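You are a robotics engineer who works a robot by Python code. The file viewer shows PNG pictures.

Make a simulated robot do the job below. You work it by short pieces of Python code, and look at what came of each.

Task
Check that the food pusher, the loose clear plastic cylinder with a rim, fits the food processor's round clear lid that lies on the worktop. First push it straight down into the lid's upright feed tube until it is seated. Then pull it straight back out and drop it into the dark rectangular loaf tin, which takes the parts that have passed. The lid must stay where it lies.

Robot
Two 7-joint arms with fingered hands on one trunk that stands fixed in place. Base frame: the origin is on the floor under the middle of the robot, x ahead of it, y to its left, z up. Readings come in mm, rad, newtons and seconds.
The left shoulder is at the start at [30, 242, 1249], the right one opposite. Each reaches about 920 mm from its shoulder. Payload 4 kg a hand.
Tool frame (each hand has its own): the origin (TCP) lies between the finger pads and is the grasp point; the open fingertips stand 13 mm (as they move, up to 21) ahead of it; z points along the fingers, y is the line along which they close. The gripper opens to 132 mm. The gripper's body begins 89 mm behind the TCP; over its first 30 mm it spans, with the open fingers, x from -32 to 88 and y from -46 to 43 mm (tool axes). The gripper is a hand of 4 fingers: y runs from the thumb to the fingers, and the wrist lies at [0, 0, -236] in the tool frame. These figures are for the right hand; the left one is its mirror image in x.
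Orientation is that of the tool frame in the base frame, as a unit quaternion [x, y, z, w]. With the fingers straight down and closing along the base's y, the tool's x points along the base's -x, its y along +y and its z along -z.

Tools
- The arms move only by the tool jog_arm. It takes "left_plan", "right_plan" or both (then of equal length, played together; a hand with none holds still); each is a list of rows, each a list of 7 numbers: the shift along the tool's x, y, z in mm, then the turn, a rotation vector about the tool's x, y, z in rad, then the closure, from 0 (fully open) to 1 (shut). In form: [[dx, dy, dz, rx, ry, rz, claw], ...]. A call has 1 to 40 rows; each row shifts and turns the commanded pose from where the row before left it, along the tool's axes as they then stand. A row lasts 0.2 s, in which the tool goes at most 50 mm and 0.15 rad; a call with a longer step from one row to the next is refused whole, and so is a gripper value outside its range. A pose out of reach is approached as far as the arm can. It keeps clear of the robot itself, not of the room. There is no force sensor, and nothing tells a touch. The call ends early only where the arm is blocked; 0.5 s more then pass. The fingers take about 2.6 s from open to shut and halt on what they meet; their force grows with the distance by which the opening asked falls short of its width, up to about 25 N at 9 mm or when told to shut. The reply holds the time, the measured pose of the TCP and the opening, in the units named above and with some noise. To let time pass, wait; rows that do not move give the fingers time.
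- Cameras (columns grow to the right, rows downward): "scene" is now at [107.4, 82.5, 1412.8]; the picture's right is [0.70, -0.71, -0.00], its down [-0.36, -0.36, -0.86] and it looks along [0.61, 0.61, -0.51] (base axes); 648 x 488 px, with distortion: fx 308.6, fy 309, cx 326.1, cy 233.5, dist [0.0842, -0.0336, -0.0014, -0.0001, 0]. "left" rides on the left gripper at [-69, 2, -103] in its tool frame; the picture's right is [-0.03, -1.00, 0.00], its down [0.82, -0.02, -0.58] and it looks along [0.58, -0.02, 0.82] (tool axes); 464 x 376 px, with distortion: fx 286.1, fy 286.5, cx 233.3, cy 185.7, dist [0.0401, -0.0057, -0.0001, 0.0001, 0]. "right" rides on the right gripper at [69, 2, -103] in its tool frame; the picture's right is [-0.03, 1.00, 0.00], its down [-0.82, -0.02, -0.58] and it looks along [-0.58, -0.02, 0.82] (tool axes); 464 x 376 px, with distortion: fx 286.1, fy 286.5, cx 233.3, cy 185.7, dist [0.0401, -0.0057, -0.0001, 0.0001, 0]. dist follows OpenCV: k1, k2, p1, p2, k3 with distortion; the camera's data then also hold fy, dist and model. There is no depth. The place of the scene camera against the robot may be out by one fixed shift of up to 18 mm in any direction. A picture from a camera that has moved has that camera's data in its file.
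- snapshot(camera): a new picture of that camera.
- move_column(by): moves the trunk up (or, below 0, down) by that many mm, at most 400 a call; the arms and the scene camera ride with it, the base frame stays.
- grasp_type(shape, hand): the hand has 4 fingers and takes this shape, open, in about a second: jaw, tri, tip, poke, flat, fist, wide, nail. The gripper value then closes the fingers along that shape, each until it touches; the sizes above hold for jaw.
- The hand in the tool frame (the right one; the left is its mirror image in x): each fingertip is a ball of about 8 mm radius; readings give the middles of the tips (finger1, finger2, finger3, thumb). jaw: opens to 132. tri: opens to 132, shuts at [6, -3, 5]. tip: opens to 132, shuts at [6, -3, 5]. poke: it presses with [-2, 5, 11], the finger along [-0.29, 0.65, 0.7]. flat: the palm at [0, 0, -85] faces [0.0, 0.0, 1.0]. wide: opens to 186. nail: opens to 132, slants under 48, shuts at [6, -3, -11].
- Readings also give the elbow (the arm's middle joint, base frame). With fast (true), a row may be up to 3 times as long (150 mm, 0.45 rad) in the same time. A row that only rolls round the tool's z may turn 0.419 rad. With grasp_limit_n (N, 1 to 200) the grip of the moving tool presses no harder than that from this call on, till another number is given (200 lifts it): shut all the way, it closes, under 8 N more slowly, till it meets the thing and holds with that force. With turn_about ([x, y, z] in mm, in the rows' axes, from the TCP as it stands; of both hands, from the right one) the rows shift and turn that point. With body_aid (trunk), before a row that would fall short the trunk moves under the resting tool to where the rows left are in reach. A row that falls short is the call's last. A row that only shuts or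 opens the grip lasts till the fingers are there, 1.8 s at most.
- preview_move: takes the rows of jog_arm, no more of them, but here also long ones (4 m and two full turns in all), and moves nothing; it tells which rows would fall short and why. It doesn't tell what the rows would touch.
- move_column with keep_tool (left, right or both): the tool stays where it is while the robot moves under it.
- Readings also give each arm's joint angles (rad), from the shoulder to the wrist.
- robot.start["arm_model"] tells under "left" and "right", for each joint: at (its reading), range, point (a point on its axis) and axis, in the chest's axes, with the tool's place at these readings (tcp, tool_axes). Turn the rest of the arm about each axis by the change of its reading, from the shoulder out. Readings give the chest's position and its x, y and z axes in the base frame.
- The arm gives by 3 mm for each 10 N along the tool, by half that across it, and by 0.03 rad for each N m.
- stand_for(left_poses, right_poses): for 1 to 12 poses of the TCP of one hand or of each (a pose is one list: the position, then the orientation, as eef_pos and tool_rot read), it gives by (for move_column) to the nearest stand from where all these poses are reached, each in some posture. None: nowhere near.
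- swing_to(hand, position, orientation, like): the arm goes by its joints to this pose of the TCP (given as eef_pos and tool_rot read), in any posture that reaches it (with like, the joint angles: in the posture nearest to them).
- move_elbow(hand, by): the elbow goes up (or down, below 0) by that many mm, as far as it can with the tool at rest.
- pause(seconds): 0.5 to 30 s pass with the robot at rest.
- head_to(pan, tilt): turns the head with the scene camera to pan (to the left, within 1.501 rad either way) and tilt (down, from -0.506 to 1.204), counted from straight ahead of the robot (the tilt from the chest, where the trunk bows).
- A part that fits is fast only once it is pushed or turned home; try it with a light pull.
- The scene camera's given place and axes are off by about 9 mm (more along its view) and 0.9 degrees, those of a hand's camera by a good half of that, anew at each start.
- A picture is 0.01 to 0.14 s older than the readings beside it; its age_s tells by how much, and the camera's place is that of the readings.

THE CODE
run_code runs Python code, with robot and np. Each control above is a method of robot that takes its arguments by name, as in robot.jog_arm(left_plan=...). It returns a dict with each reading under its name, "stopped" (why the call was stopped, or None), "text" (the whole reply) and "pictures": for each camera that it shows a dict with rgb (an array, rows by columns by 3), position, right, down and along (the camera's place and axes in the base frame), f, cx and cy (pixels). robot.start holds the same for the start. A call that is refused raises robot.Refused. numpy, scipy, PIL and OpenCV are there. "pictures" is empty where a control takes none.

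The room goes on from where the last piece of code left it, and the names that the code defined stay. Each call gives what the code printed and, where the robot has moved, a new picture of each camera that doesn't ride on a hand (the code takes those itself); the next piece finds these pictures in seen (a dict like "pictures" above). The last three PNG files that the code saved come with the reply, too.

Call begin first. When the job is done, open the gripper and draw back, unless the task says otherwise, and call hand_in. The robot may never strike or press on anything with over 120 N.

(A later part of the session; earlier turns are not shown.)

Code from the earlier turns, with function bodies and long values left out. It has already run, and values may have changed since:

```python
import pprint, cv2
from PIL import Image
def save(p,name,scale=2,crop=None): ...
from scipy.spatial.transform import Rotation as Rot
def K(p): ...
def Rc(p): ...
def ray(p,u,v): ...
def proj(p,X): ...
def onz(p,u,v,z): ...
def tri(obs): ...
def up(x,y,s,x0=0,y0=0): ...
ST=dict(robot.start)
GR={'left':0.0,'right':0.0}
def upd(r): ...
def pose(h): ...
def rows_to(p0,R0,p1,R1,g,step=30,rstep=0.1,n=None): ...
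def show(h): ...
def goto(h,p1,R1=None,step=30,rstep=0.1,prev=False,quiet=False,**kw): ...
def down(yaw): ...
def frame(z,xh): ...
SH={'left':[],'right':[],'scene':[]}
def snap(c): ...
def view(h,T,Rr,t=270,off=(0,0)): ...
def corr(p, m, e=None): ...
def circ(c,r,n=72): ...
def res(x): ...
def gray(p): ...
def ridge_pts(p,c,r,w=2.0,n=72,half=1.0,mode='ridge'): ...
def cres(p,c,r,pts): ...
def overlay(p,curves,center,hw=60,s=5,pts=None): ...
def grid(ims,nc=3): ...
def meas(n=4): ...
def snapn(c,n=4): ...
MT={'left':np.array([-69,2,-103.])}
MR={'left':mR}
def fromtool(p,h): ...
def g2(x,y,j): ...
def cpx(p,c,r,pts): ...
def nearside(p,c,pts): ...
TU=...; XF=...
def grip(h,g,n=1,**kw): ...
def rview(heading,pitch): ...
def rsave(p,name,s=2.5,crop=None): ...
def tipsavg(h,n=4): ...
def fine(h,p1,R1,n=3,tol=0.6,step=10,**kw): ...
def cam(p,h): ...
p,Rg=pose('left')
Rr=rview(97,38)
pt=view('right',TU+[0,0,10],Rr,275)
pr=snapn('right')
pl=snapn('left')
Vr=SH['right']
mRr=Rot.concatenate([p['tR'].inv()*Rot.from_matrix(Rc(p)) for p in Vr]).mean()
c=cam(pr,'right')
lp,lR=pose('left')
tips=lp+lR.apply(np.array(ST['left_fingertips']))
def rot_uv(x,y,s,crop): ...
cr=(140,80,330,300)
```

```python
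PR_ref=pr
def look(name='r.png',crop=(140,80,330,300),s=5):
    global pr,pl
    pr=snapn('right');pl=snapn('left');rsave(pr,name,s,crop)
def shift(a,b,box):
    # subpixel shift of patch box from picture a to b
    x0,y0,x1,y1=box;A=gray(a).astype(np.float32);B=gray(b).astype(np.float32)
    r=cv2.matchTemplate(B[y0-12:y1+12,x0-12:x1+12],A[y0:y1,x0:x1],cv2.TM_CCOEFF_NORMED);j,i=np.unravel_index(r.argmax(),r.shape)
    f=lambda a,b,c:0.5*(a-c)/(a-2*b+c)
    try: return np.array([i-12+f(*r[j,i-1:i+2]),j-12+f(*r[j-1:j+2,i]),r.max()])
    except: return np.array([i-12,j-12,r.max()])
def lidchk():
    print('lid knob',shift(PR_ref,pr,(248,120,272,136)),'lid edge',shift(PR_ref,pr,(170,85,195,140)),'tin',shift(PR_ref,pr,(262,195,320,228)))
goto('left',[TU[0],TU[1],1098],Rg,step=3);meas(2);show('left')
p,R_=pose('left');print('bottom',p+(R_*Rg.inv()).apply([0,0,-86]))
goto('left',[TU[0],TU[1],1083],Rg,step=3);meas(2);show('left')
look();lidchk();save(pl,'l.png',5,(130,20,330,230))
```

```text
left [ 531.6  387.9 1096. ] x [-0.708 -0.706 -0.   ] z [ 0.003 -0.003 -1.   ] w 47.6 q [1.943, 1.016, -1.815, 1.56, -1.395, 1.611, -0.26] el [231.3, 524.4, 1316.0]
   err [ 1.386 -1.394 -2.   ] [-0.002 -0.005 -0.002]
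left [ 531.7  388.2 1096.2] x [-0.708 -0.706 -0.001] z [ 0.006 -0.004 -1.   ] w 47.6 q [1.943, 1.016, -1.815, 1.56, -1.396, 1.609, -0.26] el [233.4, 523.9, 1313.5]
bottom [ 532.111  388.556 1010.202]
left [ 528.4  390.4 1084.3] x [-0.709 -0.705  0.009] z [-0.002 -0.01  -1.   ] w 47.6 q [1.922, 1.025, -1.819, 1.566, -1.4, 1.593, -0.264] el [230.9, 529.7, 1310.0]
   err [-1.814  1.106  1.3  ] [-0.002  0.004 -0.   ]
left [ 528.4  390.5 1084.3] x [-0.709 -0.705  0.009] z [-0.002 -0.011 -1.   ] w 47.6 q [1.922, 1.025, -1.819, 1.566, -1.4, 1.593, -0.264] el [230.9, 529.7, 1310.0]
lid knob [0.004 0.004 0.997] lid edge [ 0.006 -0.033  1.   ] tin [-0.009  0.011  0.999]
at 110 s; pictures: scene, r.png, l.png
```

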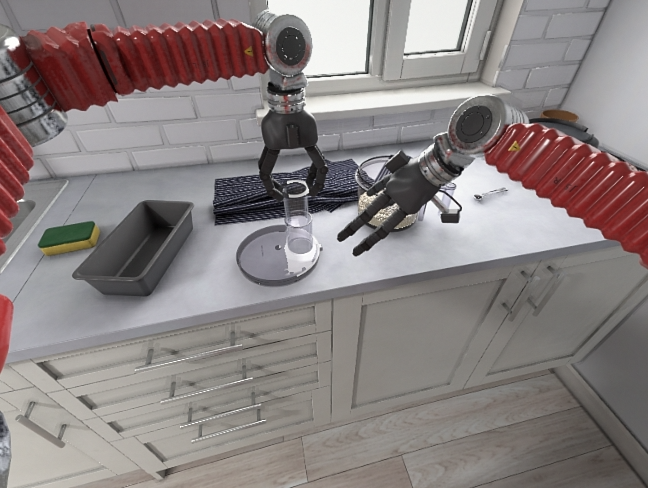

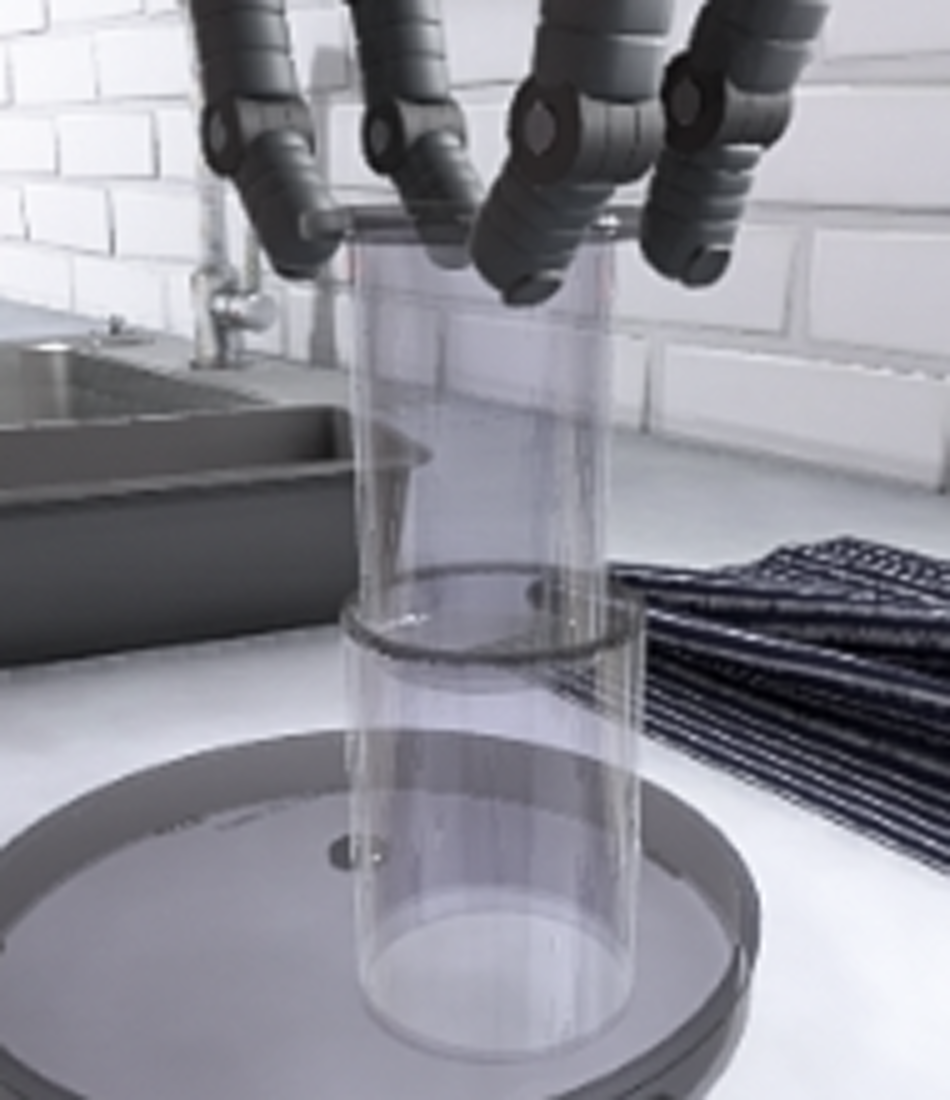

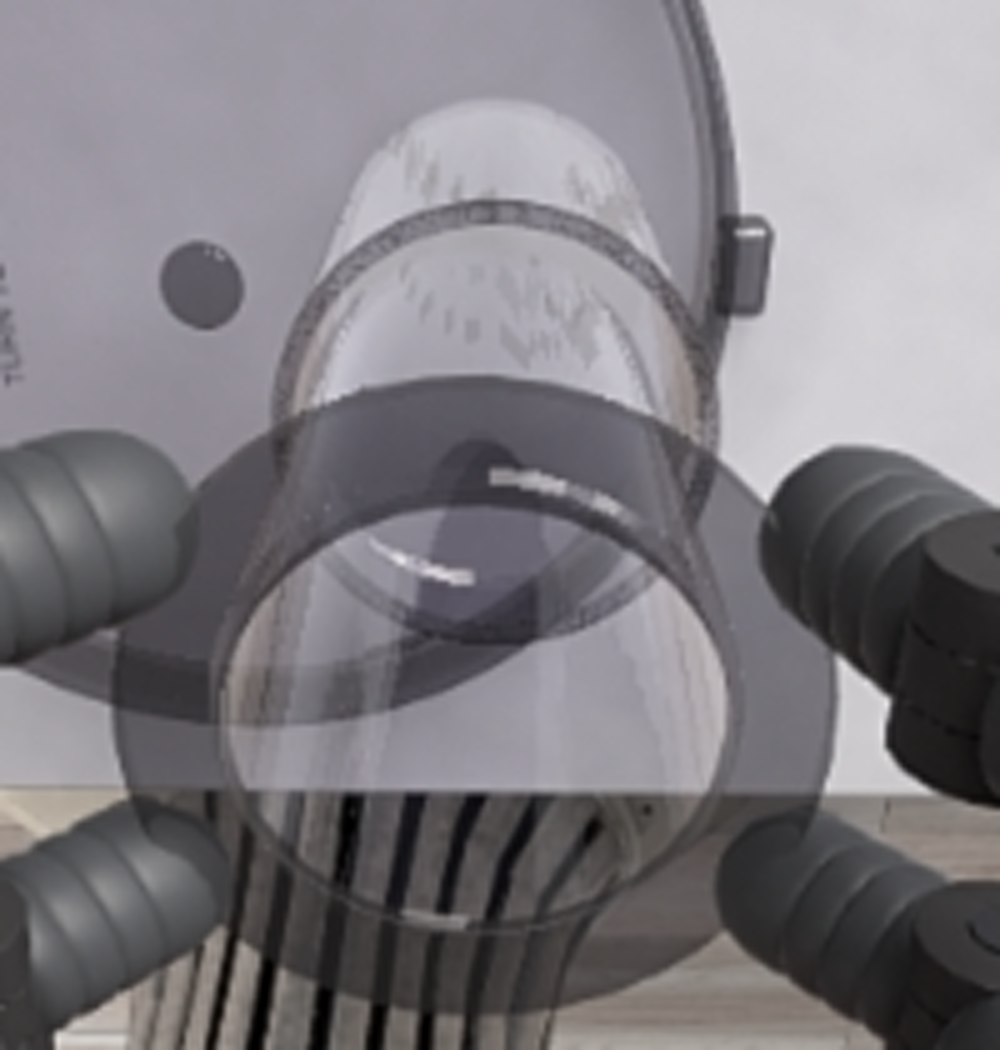

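```python
def rel(h,d,step=3,**kw):
    p,R_=pose(h);d=np.array(d,float);n=max(1,int(np.ceil(np.linalg.norm(d)/step)))
    row=[float(x) for x in R_.inv().apply(d/n)]+[0,0,0,GR[h]]
    r=upd(robot.jog_arm(**{h+'_plan':[row]*n},**kw));return r
def stepz(z,g=0.5,step=3):
    p,_=pose('left');e=TU[:2]-p[:2];rel('left',[g*e[0],g*e[1],z-p[2]],step);meas(1);show('left')
for z in (1075,1060,1045,1030):
    stepz(z);look();lidchk()
save(pl,'l.png',5,(130,20,330,230))
```

```text
left [ 530.7  390.2 1075.2] x [-0.709 -0.705  0.009] z [-0.002 -0.01  -1.   ] w 47.6 q [1.904, 1.023, -1.822, 1.566, -1.408, 1.576, -0.264] el [233.1, 527.4, 1306.7]
lid knob [ 0.015 -0.031  0.991] lid edge [ 0.005 -0.032  1.   ] tin [-0.006  0.008  0.999]
left [ 529.3  388.8 1061.3] x [-0.709 -0.705  0.009] z [-0.002 -0.01  -1.   ] w 47.6 q [1.88, 1.028, -1.826, 1.576, -1.422, 1.548, -0.258] el [232.5, 531.3, 1303.7]
lid knob [-0.001  0.001  0.997] lid edge [-0.011 -0.052  1.   ] tin [12.    -1.     0.673]
left [ 529.5  388.9 1043.9] x [-0.709 -0.705  0.009] z [-0.002 -0.01  -1.   ] w 47.6 q [1.85, 1.026, -1.831, 1.576, -1.436, 1.518, -0.258] el [232.6, 528.7, 1294.4]
lid knob [ 0.006 -0.045  0.965] lid edge [ 0.011 -0.032  1.   ] tin [0.352 0.089 0.419]
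left [ 529.9  389.3 1030.3] x [-0.709 -0.705  0.009] z [-0.002 -0.01  -1.   ] w 47.6 q [1.827, 1.031, -1.836, 1.581, -1.45, 1.492, -0.257] el [234.2, 529.5, 1288.7]
lid knob [-0.039 -0.051  0.904] lid edge [-0.007 -0.057  1.   ] tin [-0.832  0.05   0.41 ]
at 118 s; pictures: scene, r.png, l.png
```

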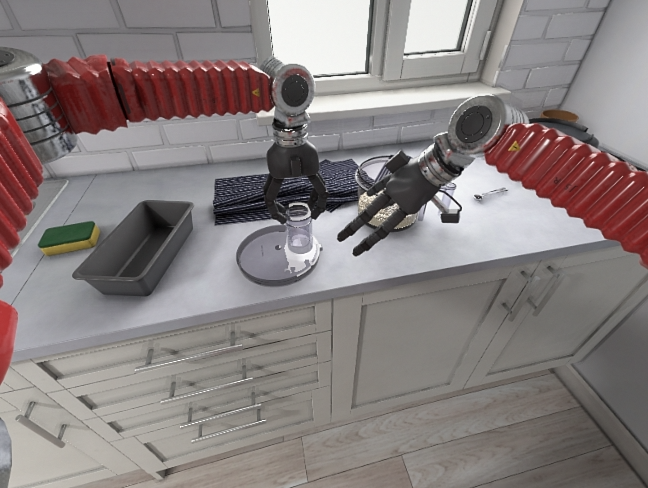

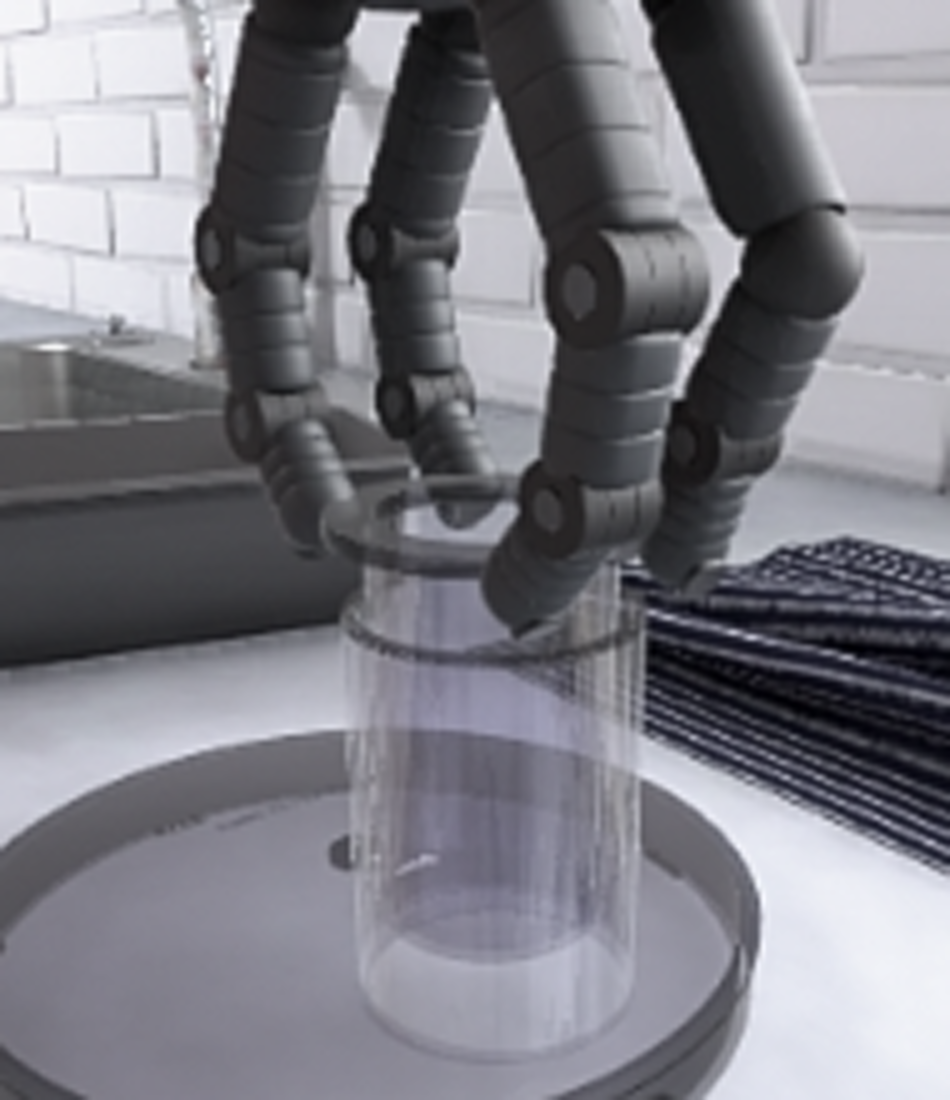

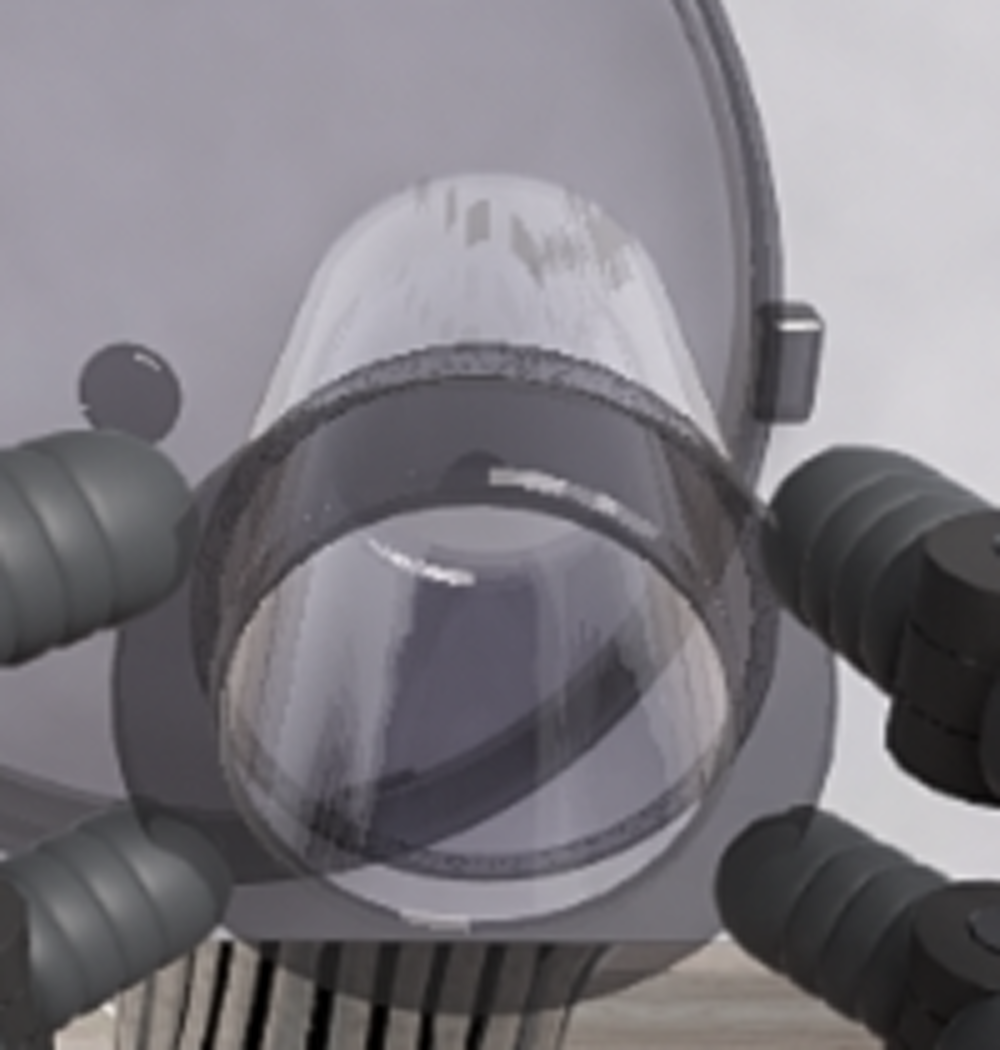

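```python
ims=[];PL_ref=pl
def cropr(p,crop=(185,150,280,215),s=7): return cv2.resize(np.ascontiguousarray(p['rgb'][crop[1]:crop[3],crop[0]:crop[2]][::-1,::-1]),None,fx=s,fy=s,interpolation=cv2.INTER_CUBIC)
def lidchk(): print('lid edge R',shift(PR_ref,pr,(170,85,195,140)),'lid edge L',shift(PR_ref,pr,(275,125,320,155)),'bg',shift(PR_ref,pr,(20,160,140,200)))
for z in (1022,1018,1016,1014.5):
    stepz(z,0.4,2);look();lidchk();ims.append(cropr(pr));print('rim in hand',shift(PL_ref,pl,(190,185,260,228)),ST['left_fingertips'])
Image.fromarray(grid(ims,2)).save('g.png')
save(pl,'l.png',5,(130,20,330,230))
```

```text
left [ 530.7  389.9 1021.1] x [-0.709 -0.705  0.009] z [-0.002 -0.01  -1.   ] w 47.6 q [1.812, 1.03, -1.84, 1.583, -1.457, 1.477, -0.255] el [233.7, 529.5, 1285.8]
lid edge R [-0.003 -0.058  1.   ] lid edge L [-0.024  0.008  1.   ] bg [ 0.013 -0.001  0.999]
rim in hand [0.05  0.226 0.649] [[-17.7, 30.8, 5.4], [18.0, 31.5, 5.2], [17.7, -31.5, 5.2], [-18.6, -31.2, 4.8]]
left [ 529.8  390.3 1017.7] x [-0.709 -0.705  0.009] z [-0.002 -0.01  -1.   ] w 47.6 q [1.806, 1.03, -1.84, 1.583, -1.461, 1.47, -0.253] el [234.2, 532.9, 1284.2]
lid edge R [-0.013 -0.059  1.   ] lid edge L [-0.043  0.001  1.   ] bg [ 0.026 -0.004  0.999]
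rim in hand [0.041 0.165 0.636] [[-17.7, 30.8, 5.4], [18.0, 31.5, 5.2], [17.7, -31.5, 5.2], [-18.6, -31.2, 4.8]]
left [ 530.7  388.  1015.8] x [-0.709 -0.705  0.009] z [-0.002 -0.01  -1.   ] w 47.6 q [1.805, 1.03, -1.84, 1.587, -1.463, 1.468, -0.25] el [234.2, 532.9, 1284.2]
lid edge R [ 0.042 -0.155  0.999] lid edge L [-0.096 -0.022  0.999] bg [-0.047  0.015  0.999]
rim in hand [-0.028  0.145  0.641] [[-17.7, 30.8, 5.4], [18.0, 31.5, 5.2], [17.7, -31.5, 5.2], [-18.6, -31.2, 4.8]]
left [ 529.7  388.2 1016.7] x [-0.709 -0.705  0.009] z [-0.002 -0.01  -1.   ] w 47.6 q [1.801, 1.031, -1.841, 1.585, -1.463, 1.466, -0.253] el [234.1, 529.4, 1282.9]
lid edge R [ 0.026 -0.175  0.999] lid edge L [-0.214 -0.054  0.998] bg [ 0.026 -0.004  0.999]
rim in hand [0.29  0.168 0.6  ] [[-17.7, 30.8, 5.4], [18.0, 31.5, 5.2], [17.7, -31.5, 5.2], [-18.6, -31.2, 4.8]]
at 123 s; pictures: scene, r.png, g.png, l.png
```

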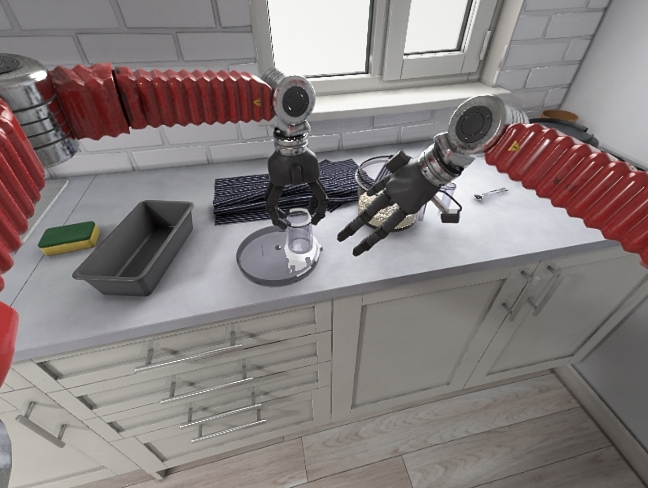

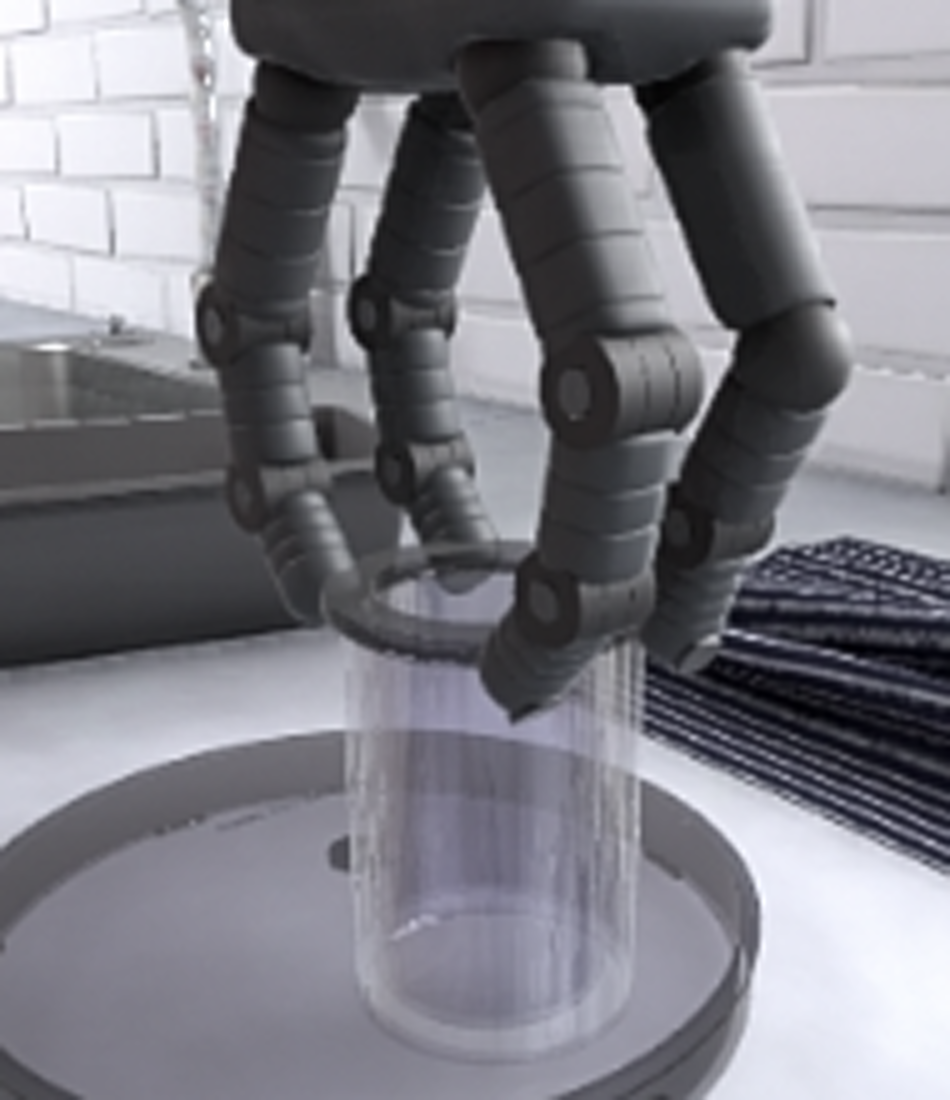

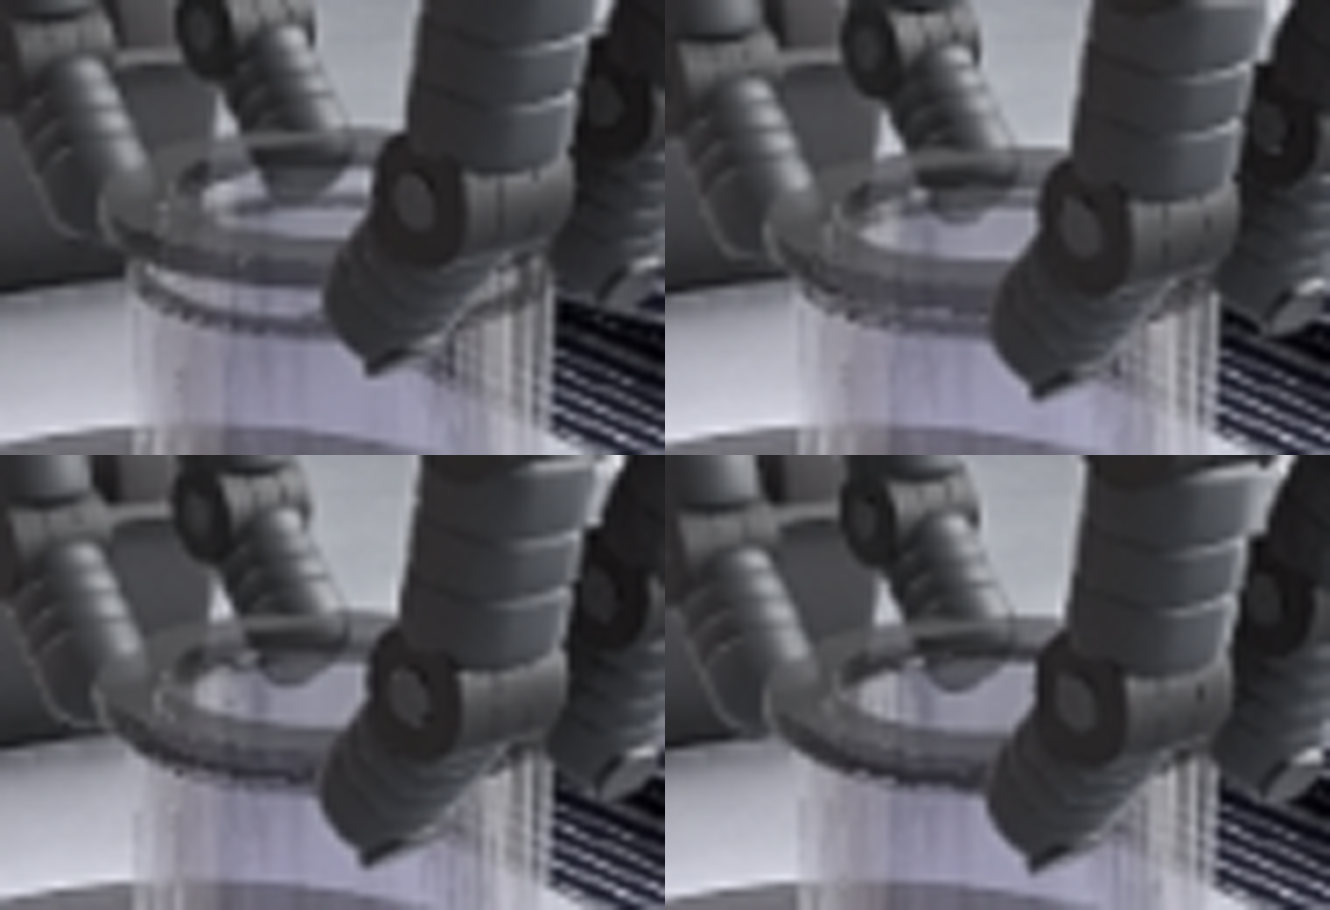

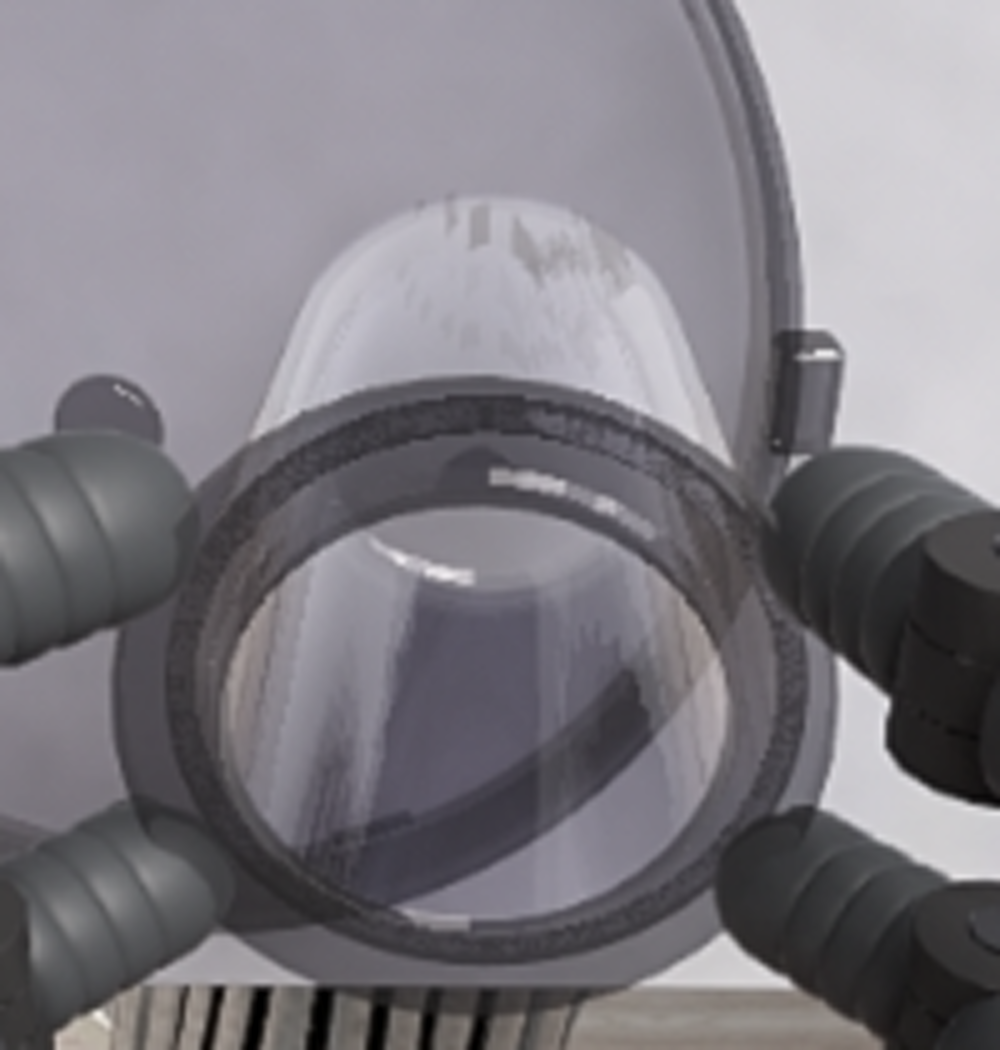

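```python
ims=[cropr(pr)];PRs=pr
for k in range(2):
    rel('left',[0,0,-1.5],1.5);meas(2);show('left');look();lidchk();ims.append(cropr(pr));print('pusher bottom',shift(PRs,pr,(215,92,255,122)),'finger',shift(PRs,pr,(196,172,224,200)),ST['left_fingertips'])
Image.fromarray(grid(ims,2)).save('g.png')
```

```text
left [ 529.8   387.95 1016.3 ] x [-0.709 -0.705  0.007] z [-0.001 -0.009 -1.   ] w 47.6 q [1.801, 1.031, -1.841, 1.585, -1.464, 1.464, -0.253] el [234.1, 529.4, 1282.9]
lid edge R [-0.081 -0.224  0.997] lid edge L [-0.533  0.115  0.993] bg [ 0.049 -0.019  0.998]
pusher bottom [-0.375 -0.262  0.95 ] finger [-0.14  -0.757  0.968] [[-17.7, 30.8, 5.4], [18.0, 31.5, 5.2], [17.7, -31.5, 5.2], [-18.6, -31.2, 4.8]]
left [ 530.   388.4 1014.5] x [-0.709 -0.705  0.006] z [ 0.001 -0.009 -1.   ] w 47.6 q [1.799, 1.033, -1.84, 1.587, -1.464, 1.463, -0.253] el [234.1, 529.4, 1282.9]
lid edge R [-0.083 -0.229  0.997] lid edge L [-0.624  0.091  0.994] bg [ 0.118 -0.036  0.996]
pusher bottom [-0.464 -0.255  0.945] finger [-0.094 -0.904  0.975] [[-17.7, 30.8, 5.4], [18.0, 31.5, 5.2], [17.7, -31.5, 5.2], [-18.6, -31.2, 4.8]]
at 126 s; pictures: scene, r.png, g.png
```

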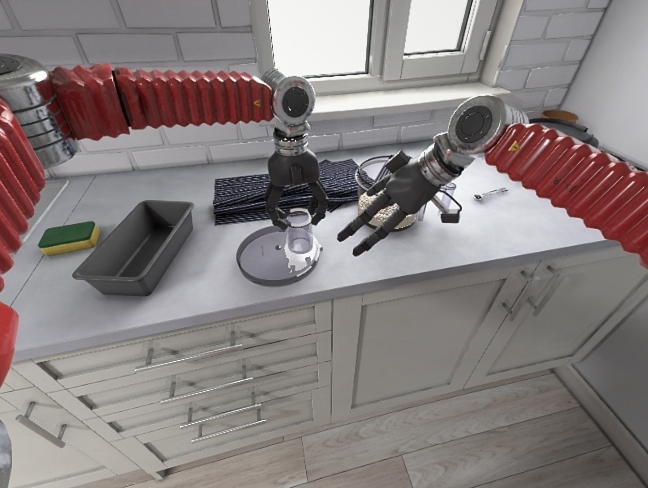

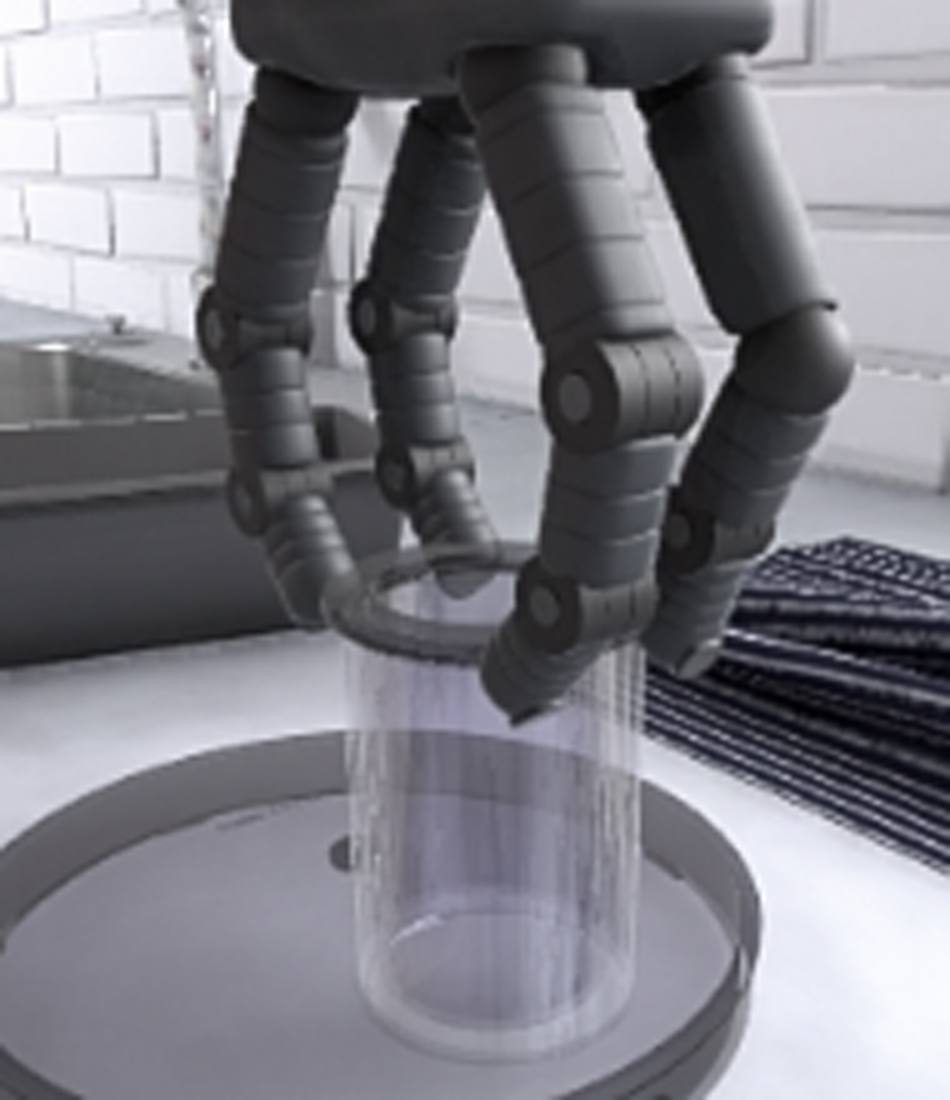

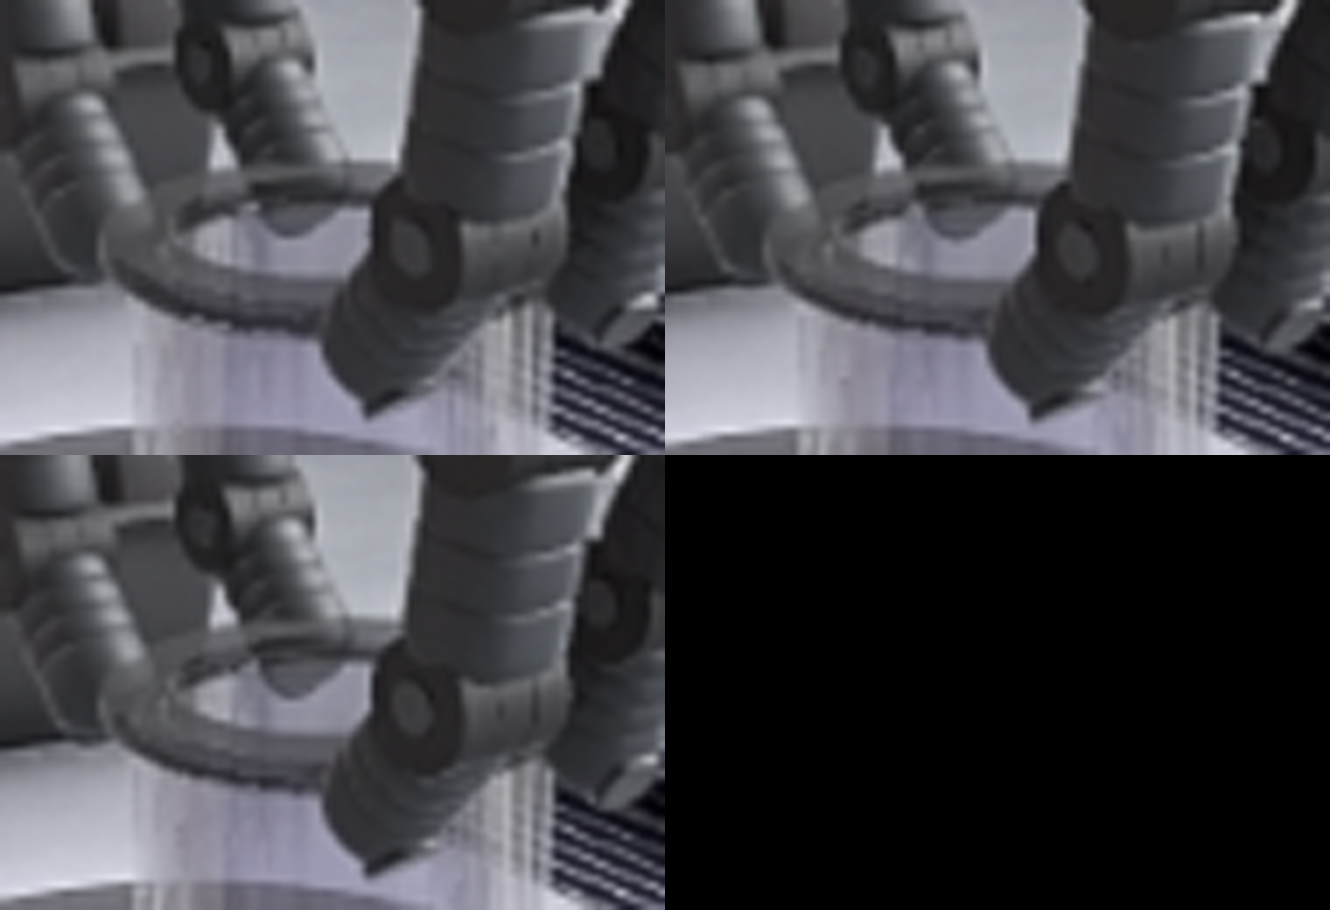

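```python
ims=[cropr(pr)];PRs2=pr
rel('left',[0,0,2],2)
grip('left',0.42,2);meas(2);show('left');look();lidchk();ims.append(cropr(pr));print('pusher bottom',shift(PRs2,pr,(215,92,255,122)))
rel('left',[0,0,30],6);meas(2);show('left');look();lidchk();ims.append(cropr(pr));print('pusher bottom',shift(PRs2,pr,(215,92,255,122)))
ims.append(cropr(PR_ref))
Image.fromarray(grid(ims,2)).save('g.png');save(pl,'l.png',5,(130,20,330,230))
```

```text
left w 75.2 [[-18.5, 45.8, 5.2], [18.7, 45.9, 4.7], [18.0, -46.0, 4.5], [-18.4, -45.5, 5.4]]
left [ 528.7  388.4 1015.4] x [-0.708 -0.706  0.008] z [-0.003 -0.008 -1.   ] w 75.2 q [1.799, 1.031, -1.84, 1.587, -1.464, 1.464, -0.251] el [234.1, 528.8, 1284.1]
lid edge R [ 0.024 -0.187  0.999] lid edge L [-0.237 -0.058  0.998] bg [ 0.025 -0.006  0.999]
pusher bottom [0.233 0.009 0.97 ]
left [ 529.75  389.3  1045.  ] x [-0.708 -0.706  0.008] z [-0.003 -0.008 -1.   ] w 75.2 q [1.84, 1.031, -1.813, 1.58, -1.443, 1.527, -0.257] el [233.3, 532.8, 1294.2]
lid edge R [ 0.015 -0.192  0.999] lid edge L [-0.231 -0.057  0.998] bg [ 0.019 -0.003  0.999]
pusher bottom [0.228 0.013 0.97 ]
at 131 s; pictures: scene, r.png, g.png, l.png
```

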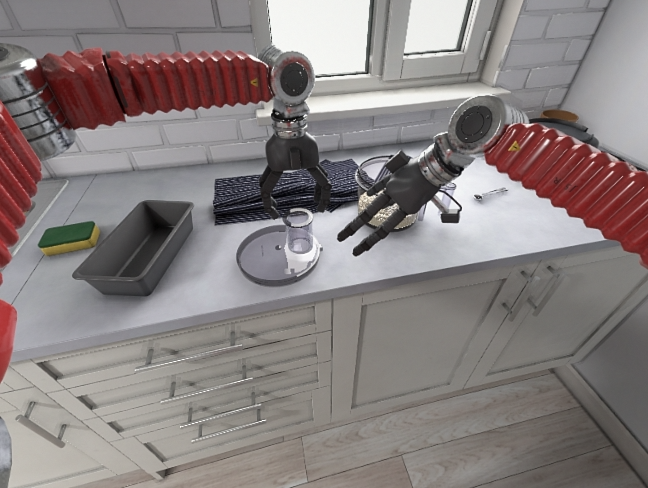

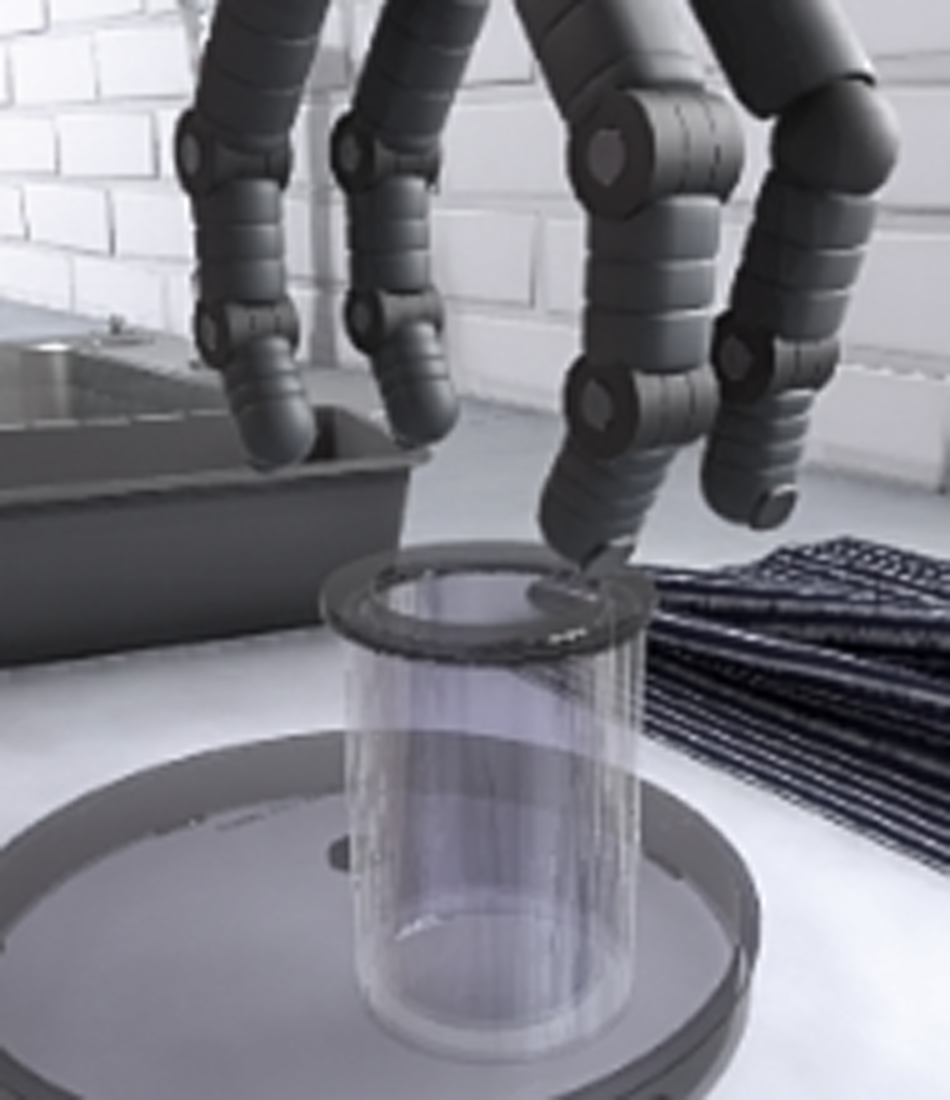

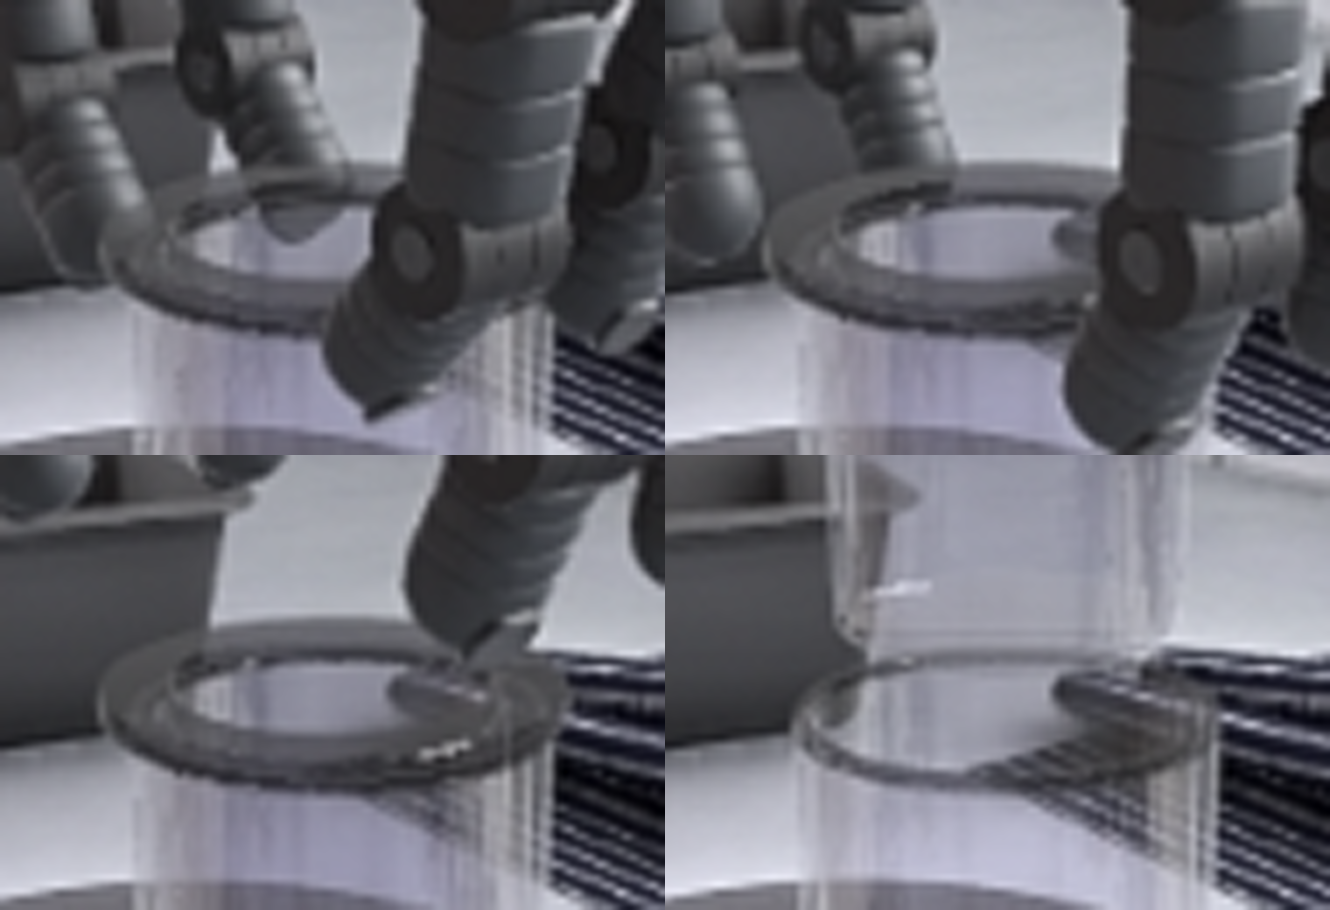

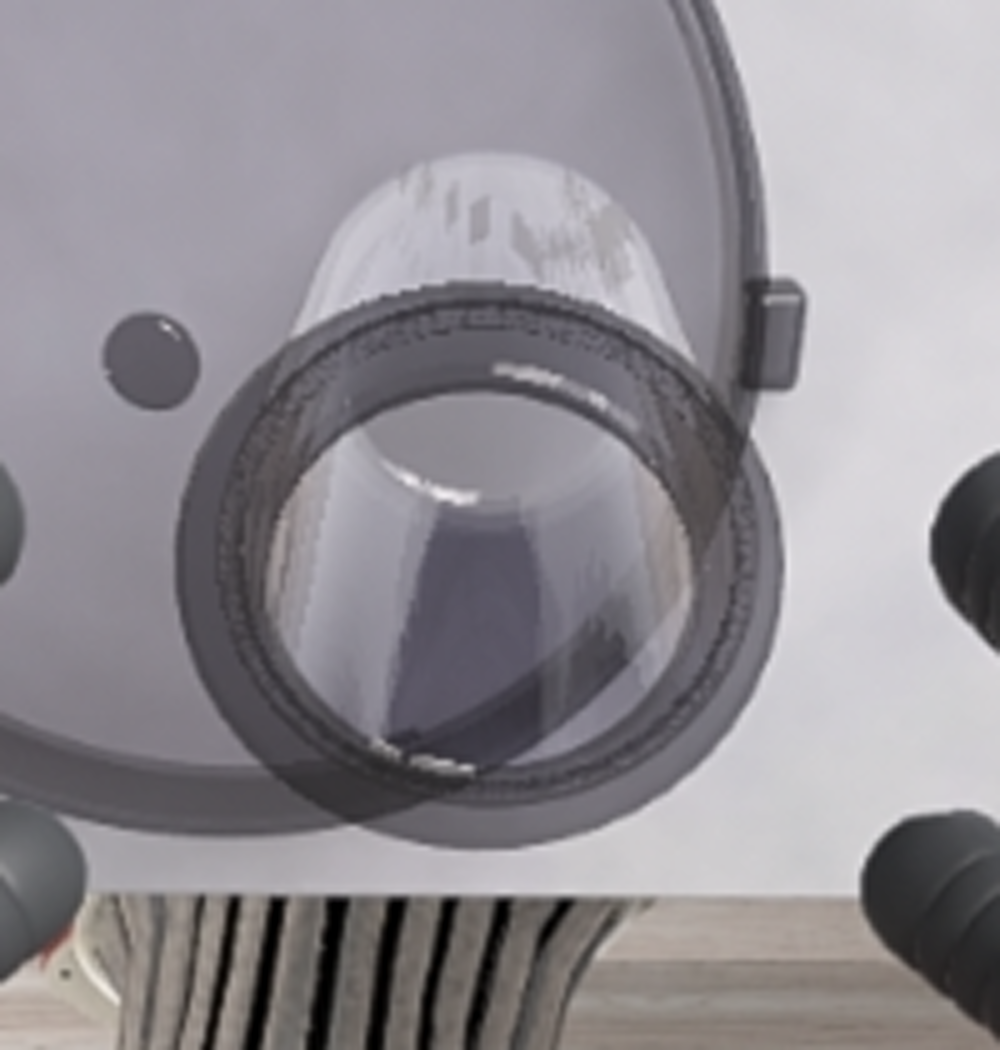

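```python
p,Rr=pose('right')
goto('right',p+[-4,12,-87],Rr,step=12);meas(2)
pr=snapn('right');print(pr['position']);PR_ref2=pr
rsave(pr,'r.png',2.2);rsave(pr,'z.png',11,(175,245,290,305))
```

```text
right [541.4 255.6 970.7] x [ 0.097 -0.78  -0.618] z [-0.073  0.614 -0.786] w 131.9 q [1.361, -0.166, -1.428, 0.876, -1.419, 1.047, 0.775] el [366.0, -153.6, 1170.8]
   err [-0.3  2.4 -1.7] [ 0. -0.  0.]
[ 553.2  135.4 1009.5]
at 135 s; pictures: scene, r.png, z.png
```

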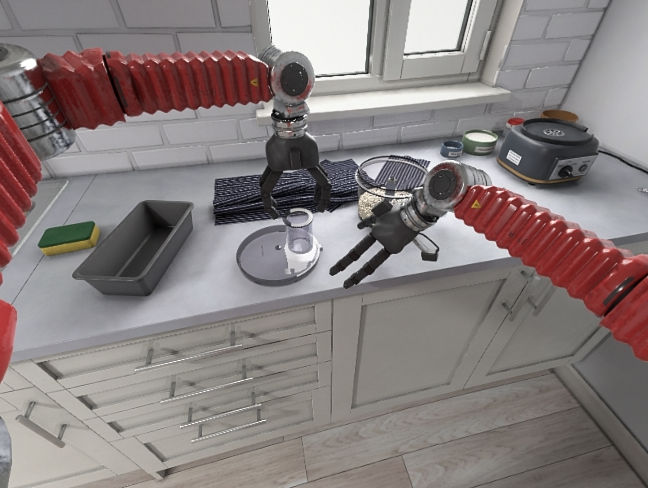

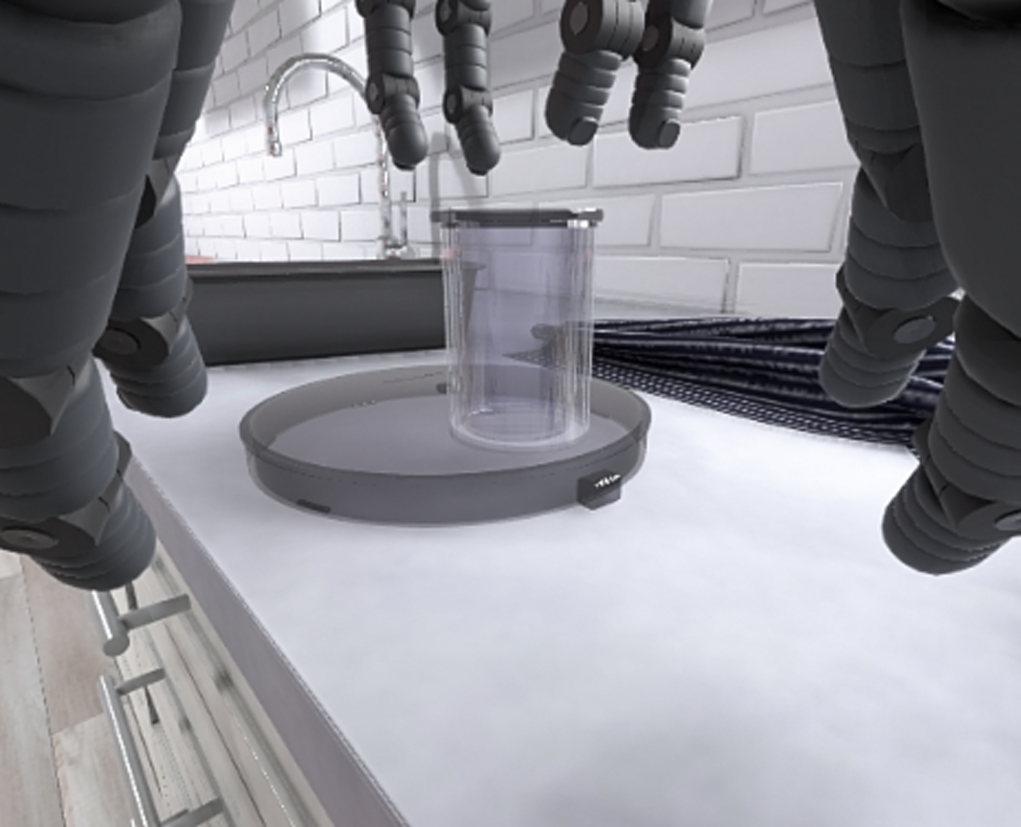

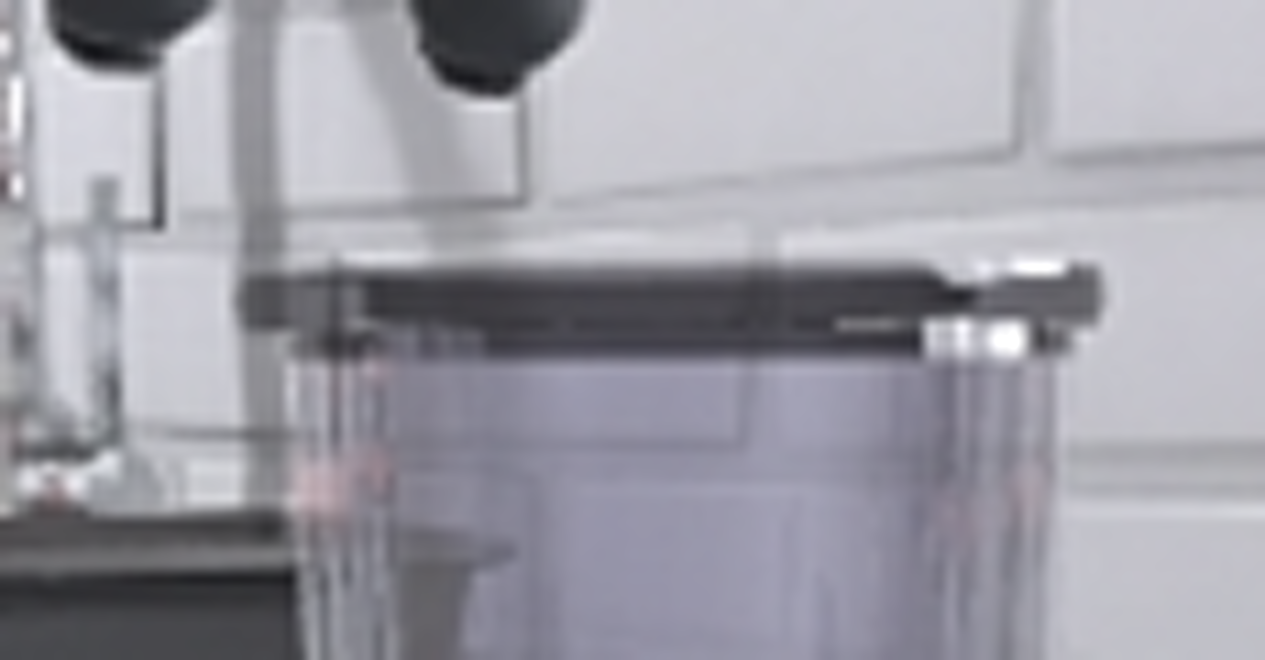

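```python
stepz(1025,0.4,4);stepz(1018.3,0.4,2)
grip('left',0.52,1);meas(2);show('left')
pr=snapn('right');rsave(pr,'z.png',11,(175,250,295,310))
pl=snapn('left');save(pl,'l.png',4,(110,40,350,250))
```

```text
left [ 529.6  388.7 1024.6] x [-0.708 -0.706  0.008] z [-0.003 -0.008 -1.   ] w 75.6 q [1.805, 1.03, -1.833, 1.581, -1.459, 1.478, -0.255] el [232.1, 530.2, 1290.8]
left [ 528.9  389.8 1017.7] x [-0.708 -0.706  0.008] z [-0.003 -0.008 -1.   ] w 75.6 q [1.794, 1.031, -1.834, 1.583, -1.466, 1.468, -0.255] el [234.9, 532.7, 1286.6]
left w 63.6 [[-18.1, 39.3, 5.1], [17.9, 40.6, 4.4], [17.7, -39.0, 5.0], [-18.2, -40.1, 5.2]]
left [ 528.9  389.8 1017.7] x [-0.708 -0.706  0.008] z [-0.003 -0.008 -1.   ] w 63.6 q [1.794, 1.031, -1.834, 1.583, -1.466, 1.468, -0.255] el [234.9, 532.7, 1286.6]
at 140 s; pictures: scene, z.png, l.png
```

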